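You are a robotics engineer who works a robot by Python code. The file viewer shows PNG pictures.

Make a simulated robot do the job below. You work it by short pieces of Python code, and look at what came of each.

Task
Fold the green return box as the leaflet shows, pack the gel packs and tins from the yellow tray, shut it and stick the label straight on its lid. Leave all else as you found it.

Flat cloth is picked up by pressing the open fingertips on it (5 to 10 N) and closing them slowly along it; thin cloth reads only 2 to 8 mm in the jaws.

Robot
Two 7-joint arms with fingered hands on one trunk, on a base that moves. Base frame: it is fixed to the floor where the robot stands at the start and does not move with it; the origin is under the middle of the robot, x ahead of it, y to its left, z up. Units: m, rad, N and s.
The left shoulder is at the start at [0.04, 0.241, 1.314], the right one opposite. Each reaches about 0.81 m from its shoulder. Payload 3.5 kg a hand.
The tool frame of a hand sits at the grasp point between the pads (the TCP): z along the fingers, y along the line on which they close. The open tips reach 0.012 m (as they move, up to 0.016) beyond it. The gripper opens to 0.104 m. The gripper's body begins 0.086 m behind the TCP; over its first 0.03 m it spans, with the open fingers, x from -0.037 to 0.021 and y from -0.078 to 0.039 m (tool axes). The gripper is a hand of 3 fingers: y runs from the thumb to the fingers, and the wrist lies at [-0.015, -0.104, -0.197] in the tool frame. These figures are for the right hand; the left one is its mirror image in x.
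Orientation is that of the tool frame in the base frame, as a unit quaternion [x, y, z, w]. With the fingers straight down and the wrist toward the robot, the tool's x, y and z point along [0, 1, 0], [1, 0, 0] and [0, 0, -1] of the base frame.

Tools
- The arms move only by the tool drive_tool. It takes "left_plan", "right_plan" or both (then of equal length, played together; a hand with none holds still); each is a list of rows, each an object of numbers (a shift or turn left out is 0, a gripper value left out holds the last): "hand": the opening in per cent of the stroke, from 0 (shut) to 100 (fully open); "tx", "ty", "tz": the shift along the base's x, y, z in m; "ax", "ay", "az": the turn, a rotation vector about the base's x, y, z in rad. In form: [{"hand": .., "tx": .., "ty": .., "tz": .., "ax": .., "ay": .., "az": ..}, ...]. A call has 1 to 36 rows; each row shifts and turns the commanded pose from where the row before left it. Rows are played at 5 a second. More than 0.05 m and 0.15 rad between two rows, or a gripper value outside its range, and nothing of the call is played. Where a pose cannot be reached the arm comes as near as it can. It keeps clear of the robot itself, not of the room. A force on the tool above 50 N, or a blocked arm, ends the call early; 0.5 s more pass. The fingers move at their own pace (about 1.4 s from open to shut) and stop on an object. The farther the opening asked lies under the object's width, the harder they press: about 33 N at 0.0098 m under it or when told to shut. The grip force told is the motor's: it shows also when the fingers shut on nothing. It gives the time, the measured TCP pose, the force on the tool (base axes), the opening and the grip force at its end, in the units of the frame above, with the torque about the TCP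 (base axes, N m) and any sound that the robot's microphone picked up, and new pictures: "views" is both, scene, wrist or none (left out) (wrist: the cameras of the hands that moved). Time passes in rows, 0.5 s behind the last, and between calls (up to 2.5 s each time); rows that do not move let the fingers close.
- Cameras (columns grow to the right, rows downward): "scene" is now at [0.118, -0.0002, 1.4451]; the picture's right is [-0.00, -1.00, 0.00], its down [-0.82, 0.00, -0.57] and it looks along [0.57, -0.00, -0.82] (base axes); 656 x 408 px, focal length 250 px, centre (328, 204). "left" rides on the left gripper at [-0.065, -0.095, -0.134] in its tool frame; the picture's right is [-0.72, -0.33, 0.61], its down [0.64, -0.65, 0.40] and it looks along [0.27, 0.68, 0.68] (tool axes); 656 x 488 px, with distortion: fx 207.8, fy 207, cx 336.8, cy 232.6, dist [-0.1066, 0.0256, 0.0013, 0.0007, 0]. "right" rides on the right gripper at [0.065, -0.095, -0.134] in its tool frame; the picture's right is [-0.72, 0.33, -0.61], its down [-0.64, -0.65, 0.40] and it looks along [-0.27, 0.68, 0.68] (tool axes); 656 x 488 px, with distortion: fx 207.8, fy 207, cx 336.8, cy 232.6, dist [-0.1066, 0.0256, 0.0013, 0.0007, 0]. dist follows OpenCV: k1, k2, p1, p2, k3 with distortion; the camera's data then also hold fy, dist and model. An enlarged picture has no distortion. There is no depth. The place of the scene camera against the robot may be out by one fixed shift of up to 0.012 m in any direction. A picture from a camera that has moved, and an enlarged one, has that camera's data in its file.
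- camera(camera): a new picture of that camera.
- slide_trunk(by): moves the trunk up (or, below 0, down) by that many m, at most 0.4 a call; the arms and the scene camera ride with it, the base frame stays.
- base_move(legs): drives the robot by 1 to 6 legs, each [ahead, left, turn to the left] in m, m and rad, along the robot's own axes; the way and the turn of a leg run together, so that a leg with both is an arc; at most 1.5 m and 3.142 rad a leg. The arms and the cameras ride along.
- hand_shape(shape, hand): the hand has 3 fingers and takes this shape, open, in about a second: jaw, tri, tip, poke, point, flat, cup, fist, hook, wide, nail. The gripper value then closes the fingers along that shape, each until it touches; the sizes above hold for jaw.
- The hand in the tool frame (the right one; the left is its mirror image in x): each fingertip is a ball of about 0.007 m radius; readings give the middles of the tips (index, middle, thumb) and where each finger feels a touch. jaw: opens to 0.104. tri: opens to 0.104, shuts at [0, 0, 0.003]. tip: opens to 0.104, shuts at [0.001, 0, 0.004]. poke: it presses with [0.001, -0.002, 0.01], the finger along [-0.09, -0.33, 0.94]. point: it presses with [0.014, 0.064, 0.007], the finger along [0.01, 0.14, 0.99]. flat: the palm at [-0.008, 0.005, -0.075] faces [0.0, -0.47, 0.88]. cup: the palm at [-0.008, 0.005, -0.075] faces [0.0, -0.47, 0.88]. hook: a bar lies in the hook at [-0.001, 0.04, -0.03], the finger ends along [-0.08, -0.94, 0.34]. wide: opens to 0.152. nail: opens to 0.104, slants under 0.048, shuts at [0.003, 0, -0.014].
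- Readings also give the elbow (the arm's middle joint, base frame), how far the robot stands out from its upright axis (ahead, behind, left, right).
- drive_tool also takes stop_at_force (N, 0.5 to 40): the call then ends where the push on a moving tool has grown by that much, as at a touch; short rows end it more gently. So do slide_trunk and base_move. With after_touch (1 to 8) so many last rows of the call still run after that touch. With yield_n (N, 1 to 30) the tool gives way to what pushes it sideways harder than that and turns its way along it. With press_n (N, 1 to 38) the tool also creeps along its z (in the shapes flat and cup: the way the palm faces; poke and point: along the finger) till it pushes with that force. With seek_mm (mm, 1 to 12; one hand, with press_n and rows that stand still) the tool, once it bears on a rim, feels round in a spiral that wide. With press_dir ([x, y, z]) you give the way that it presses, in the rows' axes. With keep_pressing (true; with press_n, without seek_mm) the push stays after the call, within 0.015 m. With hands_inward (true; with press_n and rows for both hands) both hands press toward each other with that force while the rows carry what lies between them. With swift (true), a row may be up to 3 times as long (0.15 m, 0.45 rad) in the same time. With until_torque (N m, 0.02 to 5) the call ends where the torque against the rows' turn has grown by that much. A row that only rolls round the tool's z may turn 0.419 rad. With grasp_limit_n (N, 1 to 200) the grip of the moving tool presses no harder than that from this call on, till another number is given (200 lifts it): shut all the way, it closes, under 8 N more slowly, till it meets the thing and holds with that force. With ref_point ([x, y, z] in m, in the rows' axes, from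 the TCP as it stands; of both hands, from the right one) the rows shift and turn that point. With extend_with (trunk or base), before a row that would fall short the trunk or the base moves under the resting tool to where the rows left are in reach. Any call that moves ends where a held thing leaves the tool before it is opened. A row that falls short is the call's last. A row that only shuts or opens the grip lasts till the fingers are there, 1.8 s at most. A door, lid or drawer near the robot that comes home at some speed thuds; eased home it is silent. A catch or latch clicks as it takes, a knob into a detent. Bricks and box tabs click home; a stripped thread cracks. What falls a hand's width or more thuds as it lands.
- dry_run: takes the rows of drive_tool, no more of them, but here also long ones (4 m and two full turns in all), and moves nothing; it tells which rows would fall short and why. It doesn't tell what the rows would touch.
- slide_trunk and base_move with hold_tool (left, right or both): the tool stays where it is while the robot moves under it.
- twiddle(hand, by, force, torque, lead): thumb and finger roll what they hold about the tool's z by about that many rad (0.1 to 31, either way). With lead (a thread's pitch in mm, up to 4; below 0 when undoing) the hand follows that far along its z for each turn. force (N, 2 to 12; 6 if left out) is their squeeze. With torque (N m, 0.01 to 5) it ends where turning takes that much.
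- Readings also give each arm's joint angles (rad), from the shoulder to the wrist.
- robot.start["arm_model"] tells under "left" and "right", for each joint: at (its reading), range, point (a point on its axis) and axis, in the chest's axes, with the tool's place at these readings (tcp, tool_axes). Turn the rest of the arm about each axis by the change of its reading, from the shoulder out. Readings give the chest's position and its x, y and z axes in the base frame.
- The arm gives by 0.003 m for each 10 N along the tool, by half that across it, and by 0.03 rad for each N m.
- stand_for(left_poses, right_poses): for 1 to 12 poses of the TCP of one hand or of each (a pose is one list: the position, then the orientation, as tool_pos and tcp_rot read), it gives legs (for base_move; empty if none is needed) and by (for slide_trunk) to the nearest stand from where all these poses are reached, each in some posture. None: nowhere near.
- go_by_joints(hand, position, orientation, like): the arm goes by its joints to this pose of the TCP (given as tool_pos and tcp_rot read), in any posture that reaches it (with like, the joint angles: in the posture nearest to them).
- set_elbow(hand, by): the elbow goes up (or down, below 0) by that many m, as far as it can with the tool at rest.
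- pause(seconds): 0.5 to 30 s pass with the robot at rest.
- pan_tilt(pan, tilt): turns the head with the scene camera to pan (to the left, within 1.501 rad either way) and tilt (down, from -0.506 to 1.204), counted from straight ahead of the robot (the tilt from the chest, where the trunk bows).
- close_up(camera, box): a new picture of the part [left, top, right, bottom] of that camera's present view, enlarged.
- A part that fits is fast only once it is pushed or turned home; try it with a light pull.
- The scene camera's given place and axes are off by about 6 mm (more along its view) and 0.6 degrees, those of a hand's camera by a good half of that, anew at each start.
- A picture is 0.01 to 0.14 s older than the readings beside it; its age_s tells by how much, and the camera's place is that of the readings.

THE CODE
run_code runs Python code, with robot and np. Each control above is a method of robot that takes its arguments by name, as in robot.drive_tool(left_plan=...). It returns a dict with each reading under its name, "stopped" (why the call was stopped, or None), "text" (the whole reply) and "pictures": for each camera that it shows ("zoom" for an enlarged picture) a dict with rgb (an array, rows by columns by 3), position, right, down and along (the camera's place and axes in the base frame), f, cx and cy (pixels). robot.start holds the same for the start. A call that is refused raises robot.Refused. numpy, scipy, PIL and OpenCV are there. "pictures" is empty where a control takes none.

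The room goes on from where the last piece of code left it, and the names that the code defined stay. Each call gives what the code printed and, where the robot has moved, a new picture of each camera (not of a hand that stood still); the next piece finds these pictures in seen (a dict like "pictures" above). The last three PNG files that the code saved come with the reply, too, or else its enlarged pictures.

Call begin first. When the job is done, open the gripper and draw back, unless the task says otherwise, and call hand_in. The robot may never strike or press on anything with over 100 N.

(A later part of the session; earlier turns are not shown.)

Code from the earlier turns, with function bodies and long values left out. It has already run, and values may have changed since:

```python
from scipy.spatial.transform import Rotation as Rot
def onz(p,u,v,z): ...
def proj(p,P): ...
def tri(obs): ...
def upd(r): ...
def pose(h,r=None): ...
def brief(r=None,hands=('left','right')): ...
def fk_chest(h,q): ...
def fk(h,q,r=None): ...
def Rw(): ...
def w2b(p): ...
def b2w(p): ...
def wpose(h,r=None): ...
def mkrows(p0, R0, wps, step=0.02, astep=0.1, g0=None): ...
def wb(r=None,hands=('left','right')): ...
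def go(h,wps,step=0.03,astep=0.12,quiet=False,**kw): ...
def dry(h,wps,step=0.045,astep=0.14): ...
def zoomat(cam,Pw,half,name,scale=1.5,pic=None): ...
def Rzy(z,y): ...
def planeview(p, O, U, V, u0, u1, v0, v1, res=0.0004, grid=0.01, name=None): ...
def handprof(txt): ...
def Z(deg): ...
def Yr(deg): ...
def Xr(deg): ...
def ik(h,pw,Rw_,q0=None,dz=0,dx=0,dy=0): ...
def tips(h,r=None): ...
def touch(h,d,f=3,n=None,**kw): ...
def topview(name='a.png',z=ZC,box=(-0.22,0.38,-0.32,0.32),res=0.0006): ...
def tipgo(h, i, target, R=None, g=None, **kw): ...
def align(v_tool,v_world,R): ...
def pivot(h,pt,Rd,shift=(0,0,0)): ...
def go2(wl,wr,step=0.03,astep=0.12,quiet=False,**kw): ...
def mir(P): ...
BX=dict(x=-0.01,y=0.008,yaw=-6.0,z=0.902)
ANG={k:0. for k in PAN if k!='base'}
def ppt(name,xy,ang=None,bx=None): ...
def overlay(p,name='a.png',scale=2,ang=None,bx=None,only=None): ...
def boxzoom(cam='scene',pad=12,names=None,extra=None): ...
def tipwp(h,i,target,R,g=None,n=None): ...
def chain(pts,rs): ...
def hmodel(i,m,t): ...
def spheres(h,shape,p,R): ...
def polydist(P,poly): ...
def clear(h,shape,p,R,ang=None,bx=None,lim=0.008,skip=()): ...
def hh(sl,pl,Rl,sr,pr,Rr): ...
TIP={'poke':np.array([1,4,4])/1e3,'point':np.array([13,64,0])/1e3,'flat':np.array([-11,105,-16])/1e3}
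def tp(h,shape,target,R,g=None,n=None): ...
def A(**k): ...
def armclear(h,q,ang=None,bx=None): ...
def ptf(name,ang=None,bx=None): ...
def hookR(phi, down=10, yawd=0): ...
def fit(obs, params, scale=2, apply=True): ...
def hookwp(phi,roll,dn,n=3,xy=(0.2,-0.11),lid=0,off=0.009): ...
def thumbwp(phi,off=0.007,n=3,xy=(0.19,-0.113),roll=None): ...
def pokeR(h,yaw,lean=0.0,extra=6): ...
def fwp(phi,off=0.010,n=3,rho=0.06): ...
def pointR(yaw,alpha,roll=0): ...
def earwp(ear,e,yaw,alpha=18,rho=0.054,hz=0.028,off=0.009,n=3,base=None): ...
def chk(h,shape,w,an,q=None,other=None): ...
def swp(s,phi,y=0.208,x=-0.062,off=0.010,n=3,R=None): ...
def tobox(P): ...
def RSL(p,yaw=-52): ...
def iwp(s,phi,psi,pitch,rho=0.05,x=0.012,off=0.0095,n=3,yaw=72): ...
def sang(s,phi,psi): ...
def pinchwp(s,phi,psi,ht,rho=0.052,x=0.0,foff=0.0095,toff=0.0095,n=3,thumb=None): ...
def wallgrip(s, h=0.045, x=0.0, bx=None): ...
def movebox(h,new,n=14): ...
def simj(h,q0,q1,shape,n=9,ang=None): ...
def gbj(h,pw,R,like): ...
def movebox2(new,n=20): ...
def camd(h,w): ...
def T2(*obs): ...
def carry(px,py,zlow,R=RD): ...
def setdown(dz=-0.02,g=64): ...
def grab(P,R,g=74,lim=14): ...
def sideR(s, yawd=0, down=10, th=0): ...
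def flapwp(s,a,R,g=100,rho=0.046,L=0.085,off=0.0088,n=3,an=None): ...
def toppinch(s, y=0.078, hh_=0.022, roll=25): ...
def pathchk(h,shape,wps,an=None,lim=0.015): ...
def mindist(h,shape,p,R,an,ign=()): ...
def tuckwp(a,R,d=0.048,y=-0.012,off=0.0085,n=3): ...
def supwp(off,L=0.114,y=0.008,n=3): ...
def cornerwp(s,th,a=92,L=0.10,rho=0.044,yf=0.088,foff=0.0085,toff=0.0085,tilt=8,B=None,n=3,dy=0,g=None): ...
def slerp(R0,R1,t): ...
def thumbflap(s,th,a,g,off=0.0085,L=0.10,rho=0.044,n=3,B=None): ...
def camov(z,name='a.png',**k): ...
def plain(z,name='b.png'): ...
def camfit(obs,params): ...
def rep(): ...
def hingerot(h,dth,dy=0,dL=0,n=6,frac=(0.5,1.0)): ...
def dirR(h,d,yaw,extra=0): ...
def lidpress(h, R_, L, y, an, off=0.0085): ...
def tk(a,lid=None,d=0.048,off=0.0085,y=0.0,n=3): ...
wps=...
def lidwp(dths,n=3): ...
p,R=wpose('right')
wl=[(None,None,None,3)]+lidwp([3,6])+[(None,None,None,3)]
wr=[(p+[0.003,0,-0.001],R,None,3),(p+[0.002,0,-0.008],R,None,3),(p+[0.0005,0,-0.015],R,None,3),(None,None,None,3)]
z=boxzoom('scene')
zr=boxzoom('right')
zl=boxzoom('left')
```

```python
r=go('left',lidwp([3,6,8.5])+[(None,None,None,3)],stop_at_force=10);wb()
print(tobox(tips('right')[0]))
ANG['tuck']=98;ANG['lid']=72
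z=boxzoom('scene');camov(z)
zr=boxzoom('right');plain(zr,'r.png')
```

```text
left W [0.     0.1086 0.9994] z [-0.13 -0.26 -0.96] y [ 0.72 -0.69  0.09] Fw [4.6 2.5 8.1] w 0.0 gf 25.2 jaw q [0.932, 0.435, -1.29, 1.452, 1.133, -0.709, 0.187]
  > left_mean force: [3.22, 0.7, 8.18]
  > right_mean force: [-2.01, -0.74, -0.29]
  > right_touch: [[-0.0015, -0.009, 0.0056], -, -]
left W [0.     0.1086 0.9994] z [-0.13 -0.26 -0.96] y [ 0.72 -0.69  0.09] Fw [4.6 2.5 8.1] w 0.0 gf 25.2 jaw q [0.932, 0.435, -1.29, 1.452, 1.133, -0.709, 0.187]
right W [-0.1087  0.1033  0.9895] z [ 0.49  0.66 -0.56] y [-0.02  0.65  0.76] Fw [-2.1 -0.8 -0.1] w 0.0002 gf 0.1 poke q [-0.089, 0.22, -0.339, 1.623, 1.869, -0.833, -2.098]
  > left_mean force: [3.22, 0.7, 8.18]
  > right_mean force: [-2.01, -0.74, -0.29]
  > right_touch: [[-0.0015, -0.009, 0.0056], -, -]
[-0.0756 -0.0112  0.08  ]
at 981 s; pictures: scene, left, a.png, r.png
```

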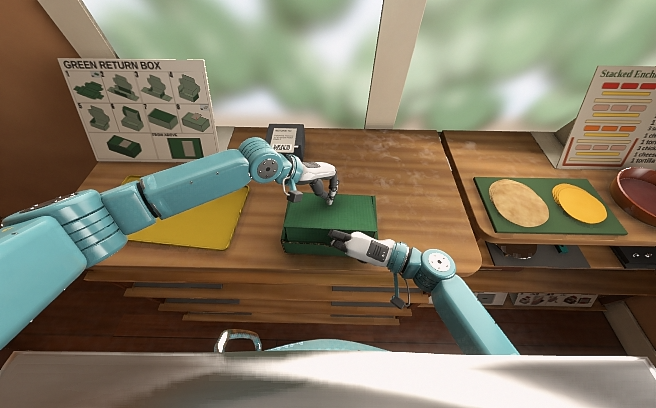

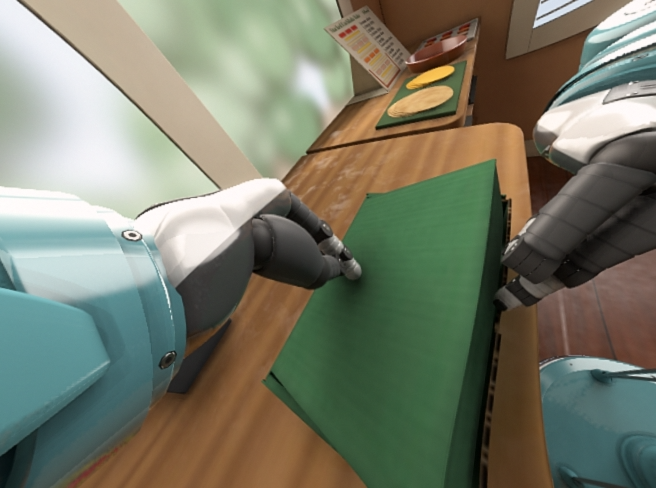

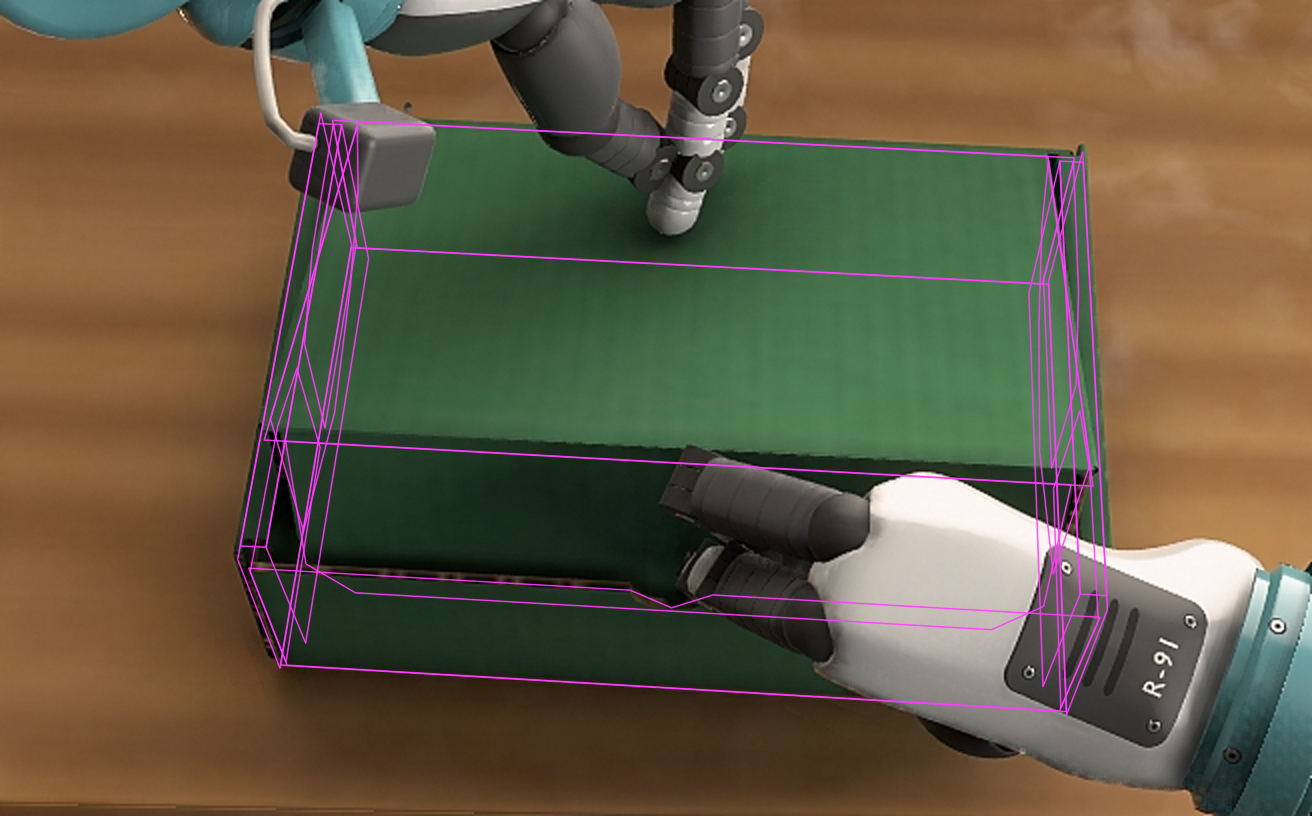

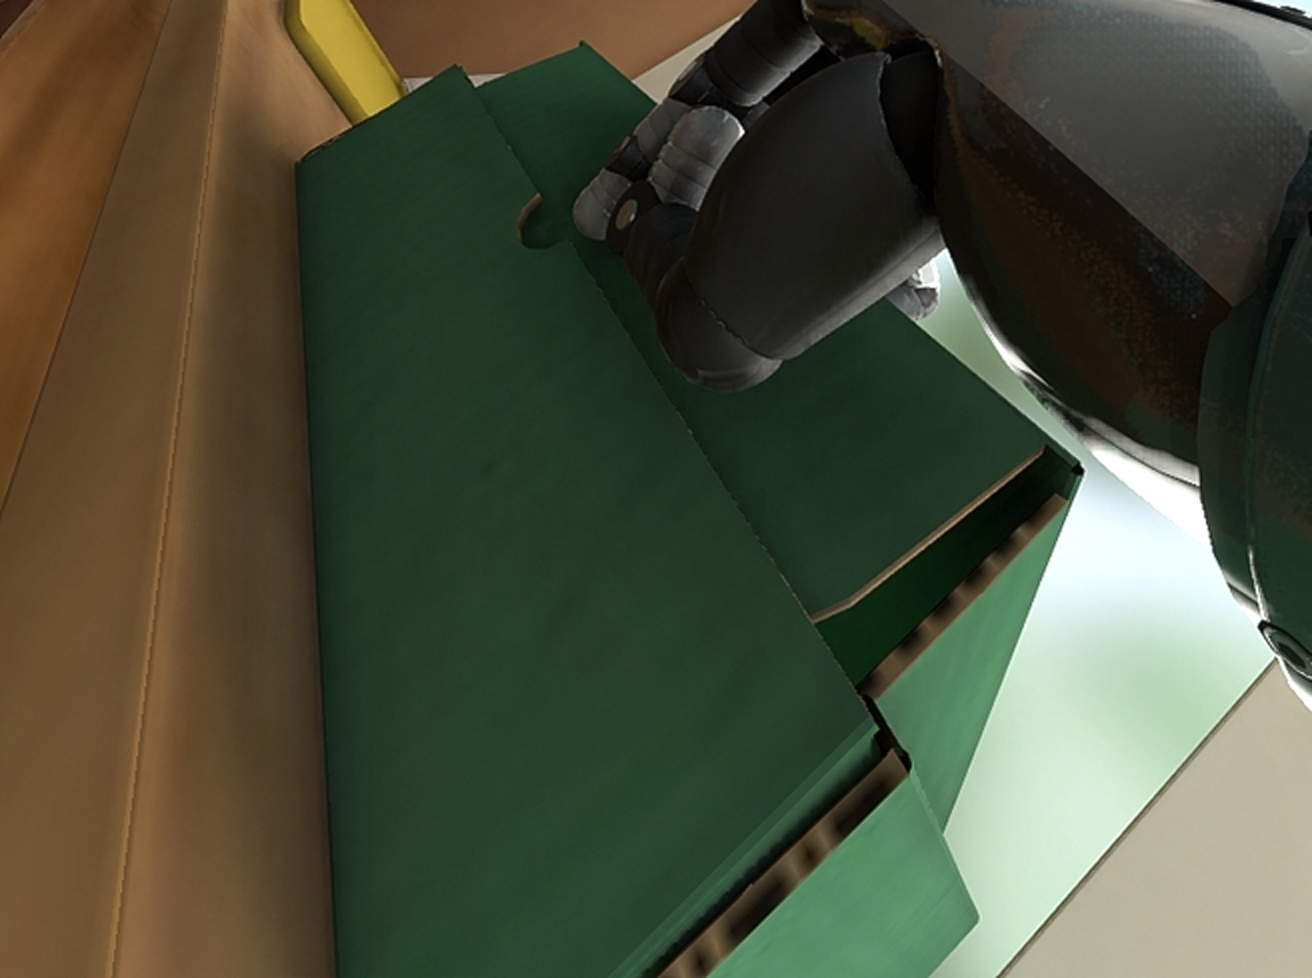

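```python
p,R=wpose('right')
r=go('right',[(p+[-0.008,0,0.006],R,None,3),(p+[-0.022,-0.01,0.03],R,None,3),(p+[-0.015,-0.04,0.08],R,None,3),(None,None,None,2)]);wb()
ANG['lid']=70.5
z=boxzoom('scene');camov(z)
for d,yaw in (([0.1,0.35,-0.93],60),([0.2,0.25,-0.95],55),([0.0,0.3,-0.95],50)):
    R_=dirR('right',d,yaw)
    for lid in (70,91):
        an=A(lid=lid);w=tp('right','poke',ppt('lid',[0.143+0.122,-0.03,-0.0085],an),R_)
        print(camd('right',w),end=' ');chk('right','poke',w,an,other=('jaw',0))
```

```text
right W [-0.1226  0.0626  1.067 ] z [ 0.49  0.67 -0.56] y [-0.02  0.65  0.76] Fw [0.  0.1 0.1] w 0.0002 gf 0.0 poke q [-0.157, 0.407, -0.291, 1.962, 1.824, -0.763, -1.806]
  > left_mean force: [2.17, 0.32, 7.99]
  > right_mean force: [0.52, 0.15, 0.1]
left W [-0.0018  0.1058  1.    ] z [-0.14 -0.26 -0.96] y [ 0.71 -0.7   0.08] Fw [4.  0.2 8.8] w 0.0 gf 25.9 jaw q [0.93, 0.431, -1.29, 1.449, 1.134, -0.707, 0.185]
right W [-0.1226  0.0626  1.067 ] z [ 0.49  0.67 -0.56] y [-0.02  0.65  0.76] Fw [0.  0.1 0.1] w 0.0002 gf 0.0 poke q [-0.157, 0.407, -0.291, 1.962, 1.824, -0.763, -1.806]
  > left_mean force: [2.17, 0.32, 7.99]
  > right_mean force: [0.52, 0.15, 0.1]
(0.302, 1.07) [-0.077  0.071  1.021] [ 0.07  0.39 -0.39  1.76  1.55 -0.76 -1.06] ikerr 0.0 0.0 | lid/i3:-2 lid/t1:5 lid/t2:4 lid/t3:5 tuck/t1:5 tuck/t2:6 tuck/t3:7  | t1-m1:60
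(0.292, 1.03) [-0.088  0.071  0.978] [ 0.04  0.37 -0.42  1.63  1.67 -0.73 -1.27] ikerr 0.0 0.0 | F/t1:8 lid/i3:-1  | i3-m1:59
(0.28, 1.07) [-0.078  0.071  1.022] [-0.04  0.25 -0.28  1.87  1.24 -0.8  -0.99] ikerr 0.0 0.0 | lid/i3:-2 lid/t2:5 lid/t3:6 tuck/t2:6 tuck/t3:7  | t1-m1:60
(0.27, 1.03) [-0.089  0.071  0.979] [-0.06  0.29 -0.34  1.76  1.39 -0.69 -1.18] ikerr 0.0 0.0 | lid/i3:-1  | i3-m1:62
(0.28, 1.1) [-0.079  0.071  1.022] [-0.04  0.16 -0.2   1.89  1.09 -0.93 -0.69] ikerr 0.0 0.0 | lid/i3:-2  | t1-m1:57
(0.27, 1.06) [-0.089  0.072  0.979] [-0.07  0.2  -0.25  1.78  1.2  -0.8  -0.84] ikerr 0.0 0.0 | lid/i3:-1  | i3-m1:54
at 984 s; pictures: scene, right, left, a.png
```

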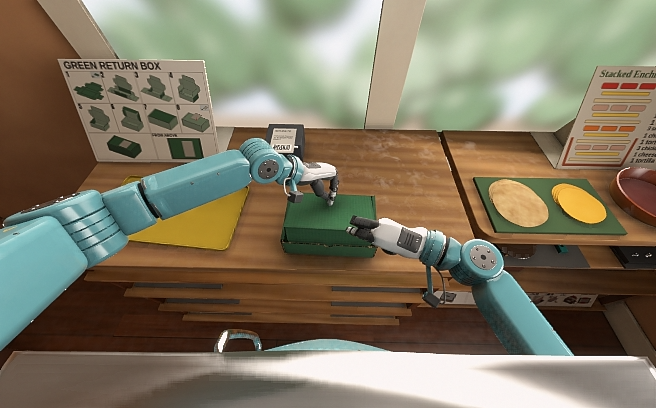

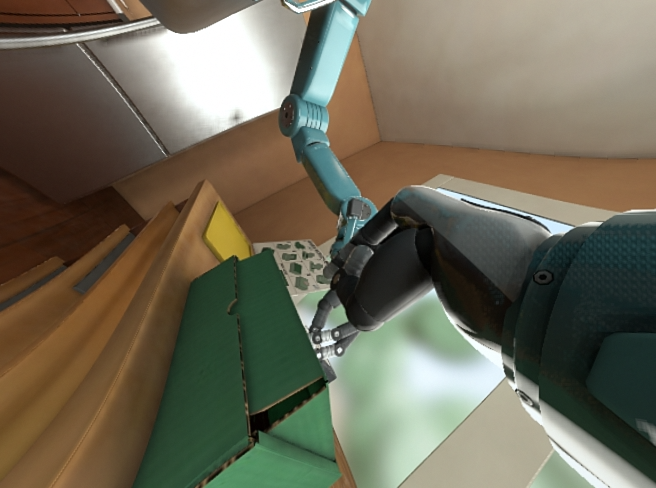

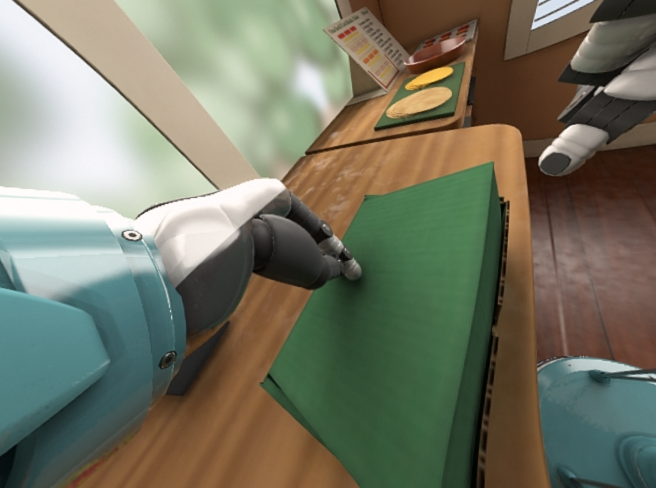

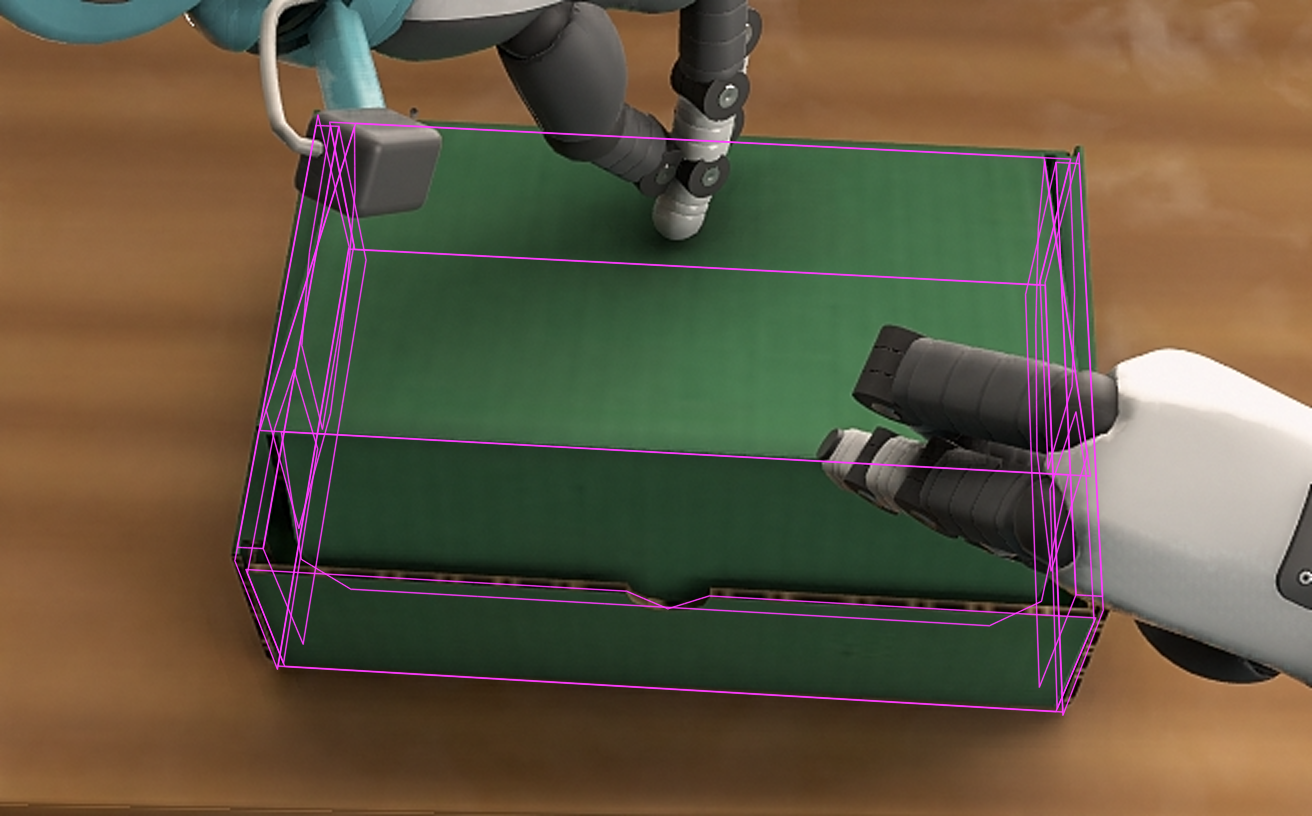

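```python
RP=dirR('right',[0.0,0.22,-0.97],48)
def rp(lid,off=0.0085,n=3,L=0.122,y=-0.025):
    return tp('right','poke',ppt('lid',[0.143+L,y,-off],A(lid=lid)),RP,None,n)
wps=[(rp(70.5,0.045)[0]+[-0.01,-0.01,0],RP,None,6),rp(70.5,0.015,4)]
pathchk('right','poke',wps,ANG)
r=go('right',wps,quiet=True)
r=go('right',[rp(71,n=3),rp(74),rp(78),rp(82),(None,None,None,3)],stop_at_force=9);wb()
M,t=ptf('base');c=tobox(tips('right')[0]);print(c)
ANG['lid']=81;ANG['tuck']=94
z=boxzoom('scene');camov(z)
zl=boxzoom('left');plain(zl,'l.png')
```

```text
1 [-0.076  0.066  1.056] [ 0.01  0.23 -0.27  2.04  0.91 -0.97 -0.42] 0.0 (0.277, 1.14)  
0.75 [-0.077  0.074  1.035] [-0.    0.22 -0.29  1.98  0.91 -0.92 -0.47] 0.0 (0.274, 1.12) lid/i3:12 
1 [-0.077  0.076  1.028] [-0.01  0.21 -0.3   1.95  0.91 -0.9  -0.49] 0.0 (0.272, 1.12) lid/i3:5 
right W [-0.0871  0.0768  1.0008] z [ 0.16  0.5  -0.85] y [0.66 0.59 0.47] Fw [ 0.3 -0.6  1. ] w 0.0002 gf 0.0 poke q [-0.005, 0.337, -0.424, 1.902, 0.962, -0.714, -0.468]
  > left_mean force: [0.32, -0.02, 0.42]
  > right_mean force: [0.75, -0.24, 1.47]
  > right_touch: [[0.0022, -0.003, 0.008], -, -]
left W [-0.0037  0.1057  0.9949] z [-0.14 -0.25 -0.96] y [ 0.71 -0.7   0.08] Fw [0.1 0.1 0.4] w 0.0 gf 24.8 jaw q [0.927, 0.429, -1.293, 1.443, 1.138, -0.709, 0.182]
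right W [-0.0871  0.0768  1.0008] z [ 0.16  0.5  -0.85] y [0.66 0.59 0.47] Fw [ 0.3 -0.6  1. ] w 0.0002 gf 0.0 poke q [-0.005, 0.337, -0.424, 1.902, 0.962, -0.714, -0.468]
  > left_mean force: [0.32, -0.02, 0.42]
  > right_mean force: [0.75, -0.24, 1.47]
  > right_touch: [[0.0022, -0.003, 0.008], -, -]
[-0.0501 -0.0286  0.0962]
at 989 s; pictures: scene, right, left, a.png, l.png
```

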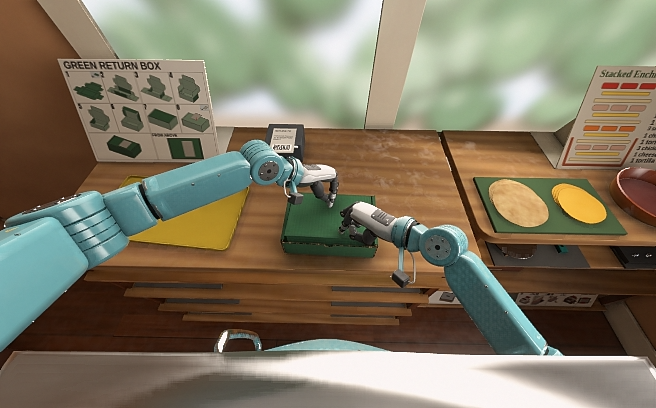

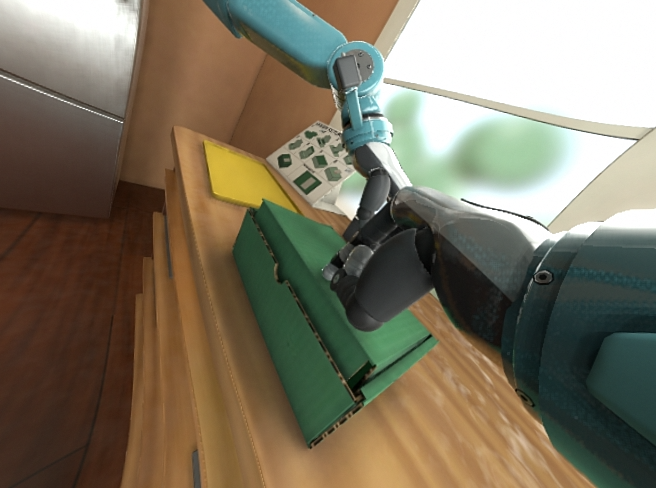

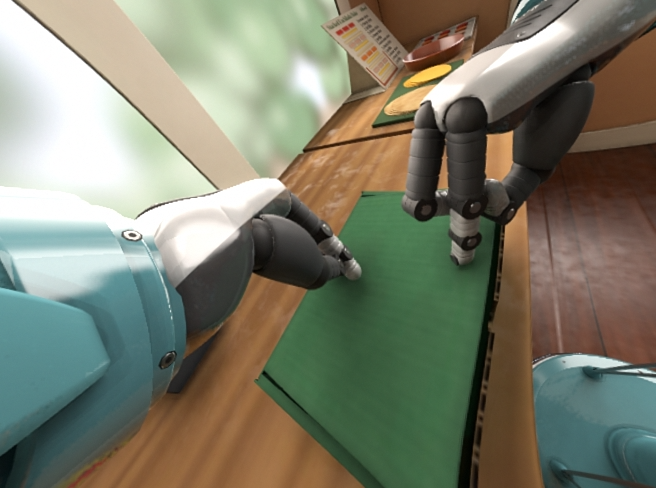

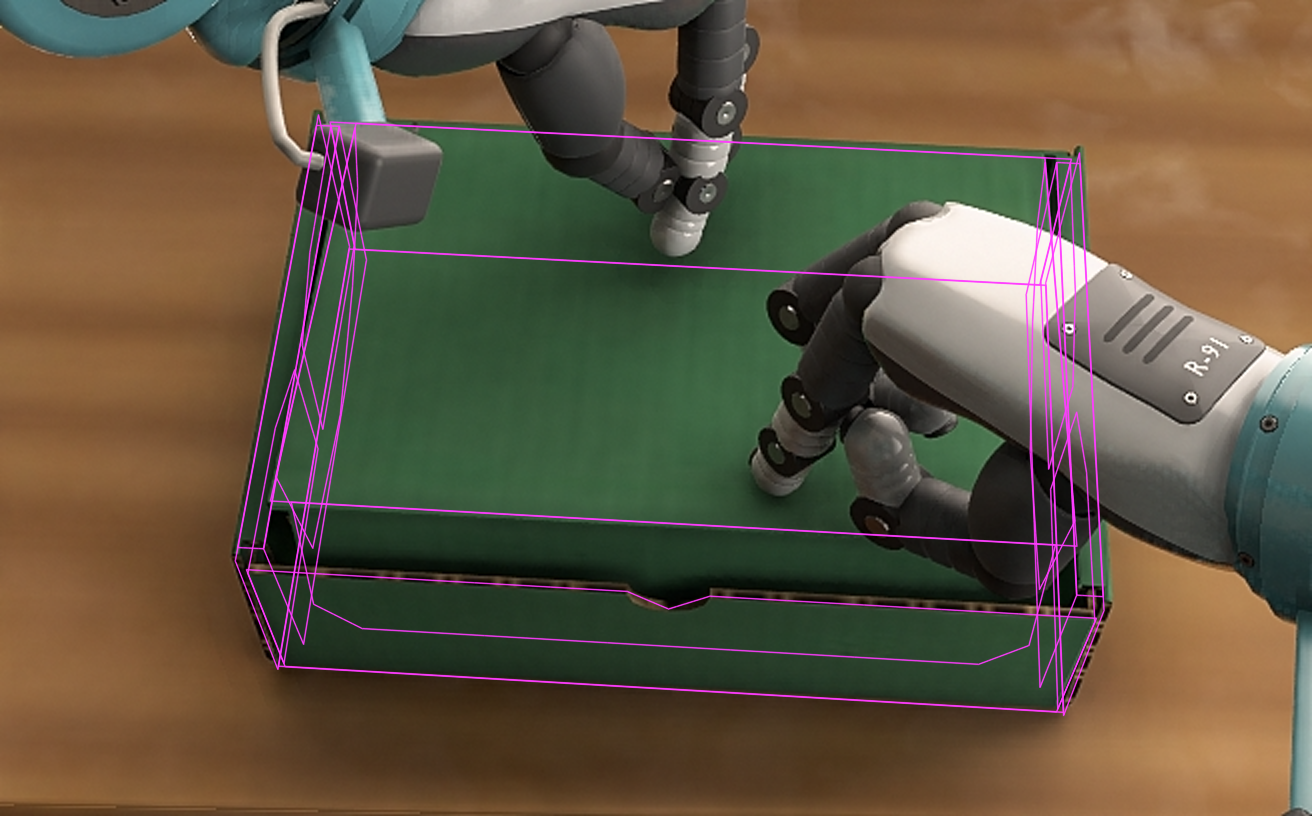

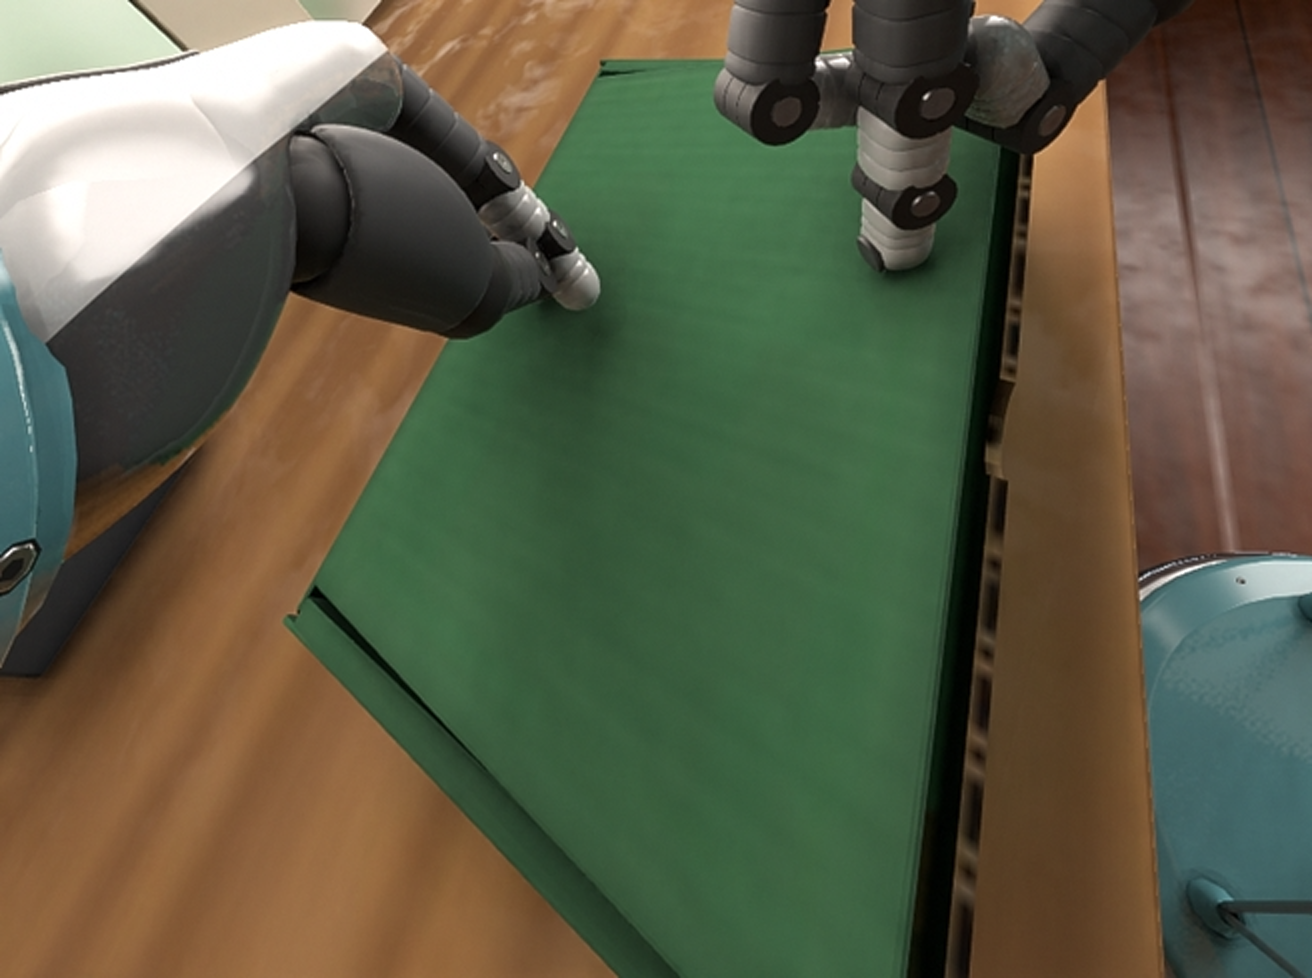

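```python
p,R=wpose('left')
r=go('left',[(p+[0,0.01,0.03],R,None,3),(p+[0,0.05,0.05],R,None,3)],quiet=True)
r=go('right',[rp(85,n=3),rp(88),rp(90.5),(None,None,None,3)],stop_at_force=6);print(tobox(tips('right')[0]))
r=touch('right',[0,0,-0.008],5);print(tobox(tips('right')[0]))
ANG['lid']=91;ANG['tuck']=90
z=boxzoom('scene');plain(z)
zl=boxzoom('left');plain(zl,'l.png')
```

```text
right W [-0.0887  0.0753  0.9806] z [ 0.15  0.5  -0.85] y [0.66 0.59 0.47] Fw [-0.1 -0.3  1.1] w 0.0002 gf 0.0 poke q [-0.014, 0.333, -0.431, 1.843, 1.011, -0.677, -0.539]
  > left_mean force: [-0.09, -0.1, -0.12]
  > right_mean force: [-0.14, -0.62, 1.76]
  > right_touch: [[0.0008, -0.0031, 0.0074], -, -]
[-0.0518 -0.0303  0.0763]
STOPPED: stopped in row 4 (right hand): the force on the tool changed by as much as was asked; the commanded pose now lies on the row's line, as far along as the tool got
right W [-0.0887  0.0762  0.9773] z [ 0.15  0.5  -0.85] y [0.66 0.59 0.47] Fw [-0.2 -0.9  0.8] w 0.0002 gf 0.1 poke q [-0.014, 0.333, -0.435, 1.836, 1.016, -0.67, -0.546]
  > right_touch: [[0.0, -0.0022, 0.0083], -, -]
  > stopped in row 4 (right hand): the force on the tool changed by as much as was asked; the commanded pose now lies on the row's line, as far along as the tool got
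 tips [[-0.0896, 0.0788, 0.975], [-0.0917, 0.0447, 1.0135], [-0.1022, 0.0563, 1.0115]]
[-0.0518 -0.0295  0.073 ]
at 995 s; pictures: scene, right, left, b.png, l.png
```

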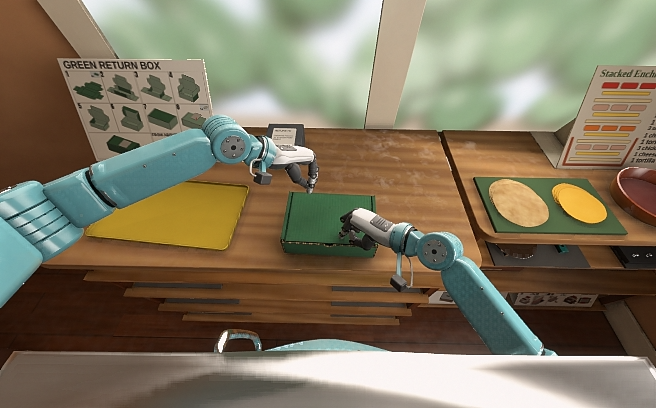

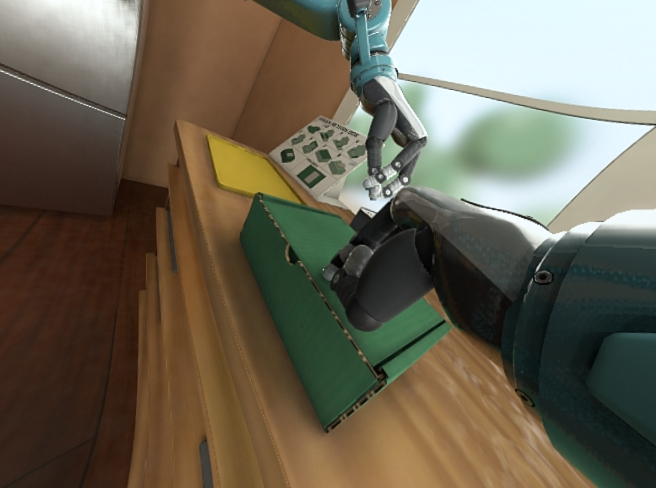

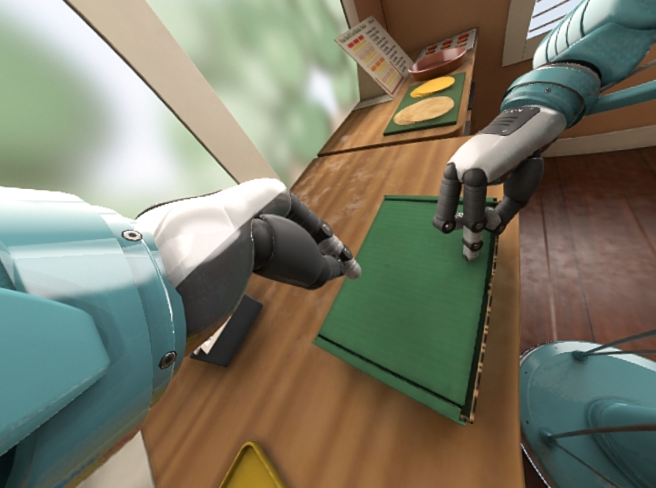

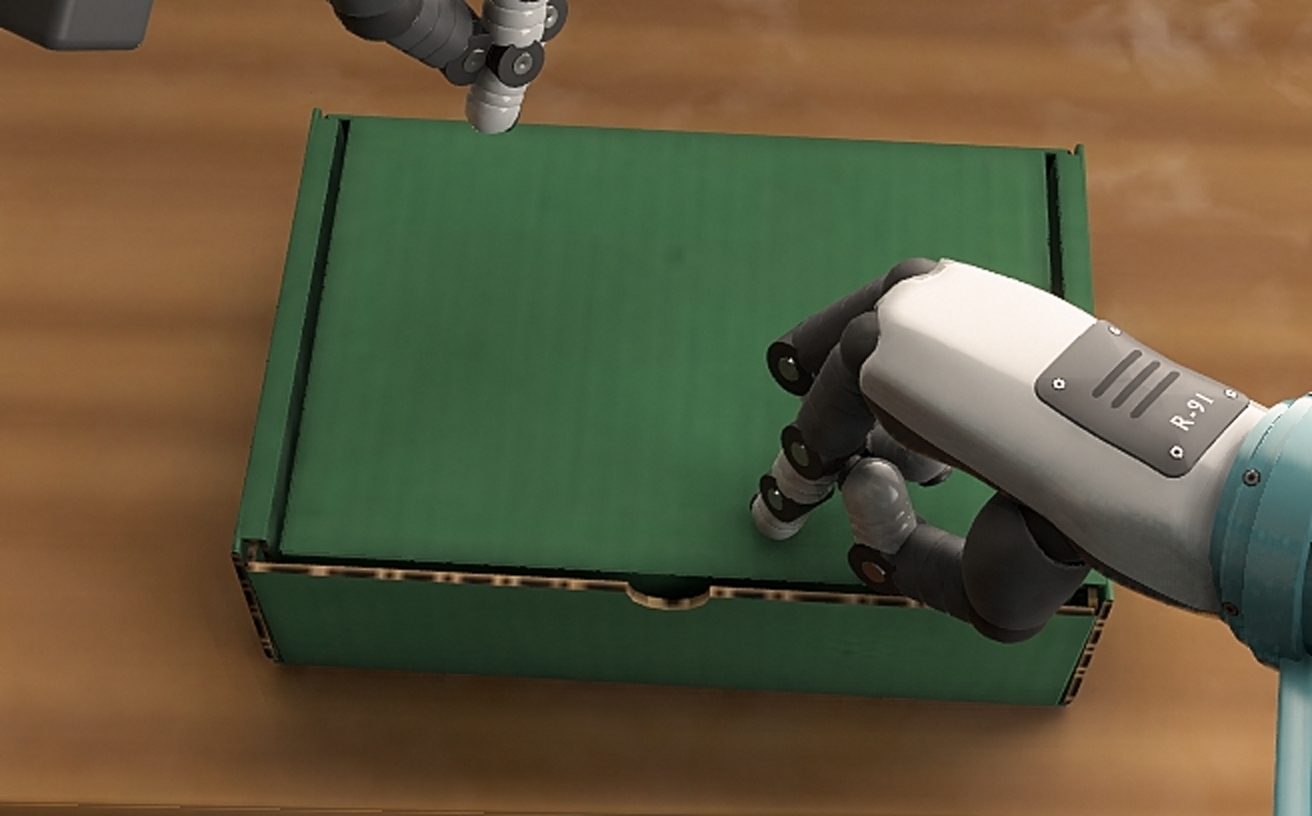

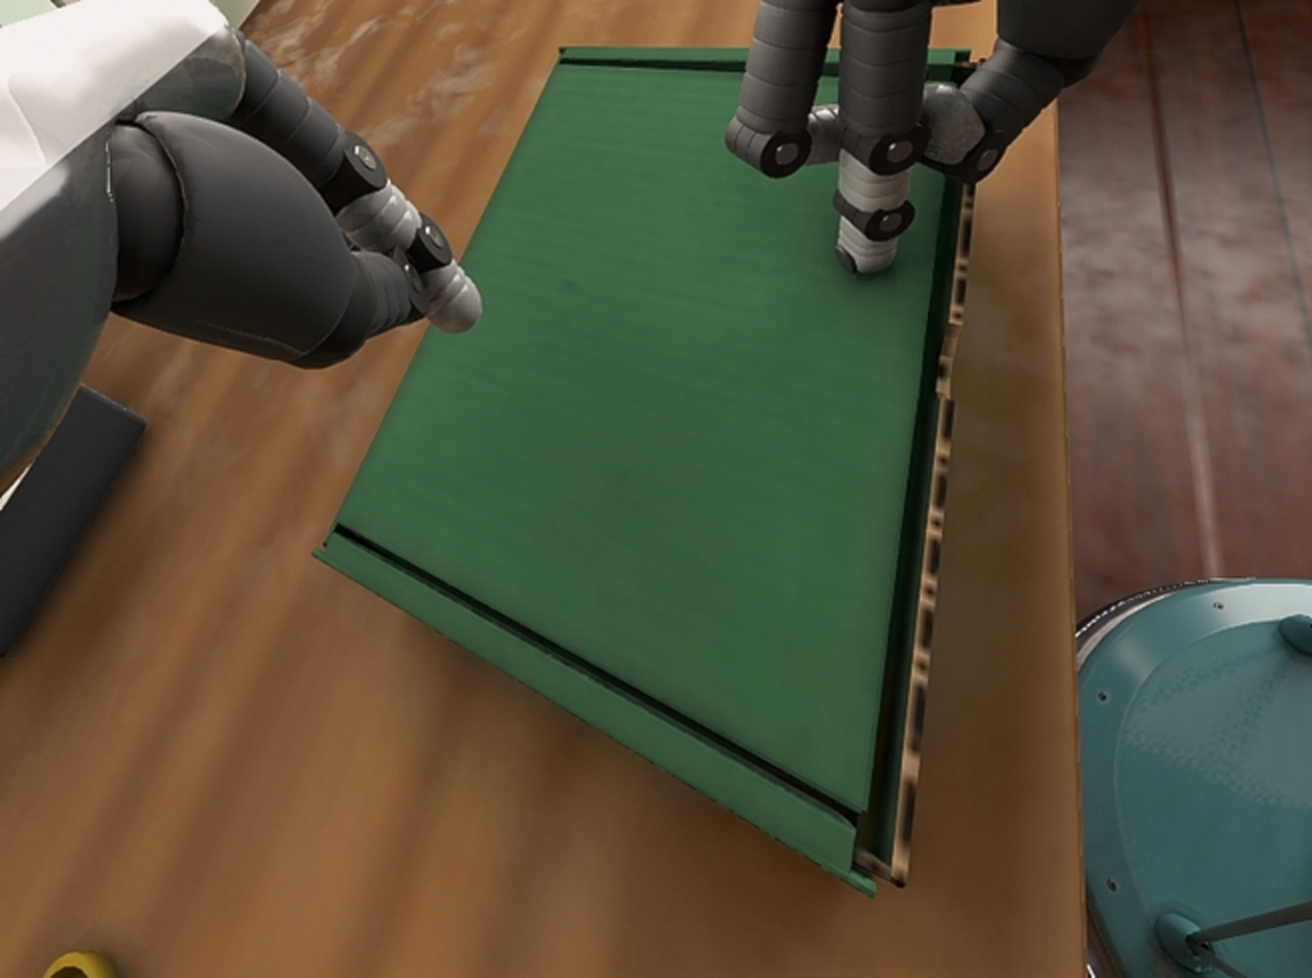

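```python
r=touch('right',[0,0,-0.005],7,n=6);print(tobox(tips('right')[0]))
p,R=wpose('right')
r=go('right',[(p+[0,0,0.006],R,None,4),(p+[0,0,0.02],R,None,3),(p+[-0.01,-0.10,0.06],R,None,5)],quiet=True)
z0=boxzoom('scene');plain(z0,'a.png')
r=upd(robot.pause(seconds=8));wb()
z=boxzoom('scene');plain(z)
zr=boxzoom('right');plain(zr,'r.png')
```

```text
STOPPED: stopped in row 6 (right hand): the force on the tool changed by as much as was asked; the commanded pose now lies on the row's line, as far along as the tool got
right W [-0.0885  0.0763  0.9772] z [ 0.15  0.51 -0.85] y [0.66 0.59 0.47] Fw [-0.5  0.3  0.8] w 0.0002 gf 0.1 poke q [-0.014, 0.335, -0.436, 1.834, 1.023, -0.661, -0.553]
  > right_touch: [[0.0009, -0.0008, 0.0088], -, -]
  > stopped in row 6 (right hand): the force on the tool changed by as much as was asked; the commanded pose now lies on the row's line, as far along as the tool got
 tips [[-0.0883, 0.0808, 0.9758], [-0.0916, 0.0446, 1.0132], [-0.1021, 0.0562, 1.0112]]
[-0.0506 -0.0274  0.0738]
left W [-0.0027  0.1545  1.0493] z [-0.14 -0.25 -0.96] y [ 0.71 -0.7   0.08] Fw [ 0.1 -0.7 -0.2] w 0.0 gf 24.7 jaw q [0.979, 0.592, -1.23, 1.609, 1.241, -0.805, 0.164]
right W [-0.0976 -0.0243  1.0365] z [ 0.15  0.5  -0.85] y [0.66 0.59 0.47] Fw [0.3 0.4 1.3] w 0.0002 gf 0.0 poke q [-0.098, 0.609, -0.223, 2.037, 1.295, -0.754, -0.546]
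  > left_mean force: [-0.04, 0.05, 0.06]
  > right_mean force: [-0.05, -0.09, -0.05]
at 1008 s; pictures: scene, right, a.png, b.png, r.png
```

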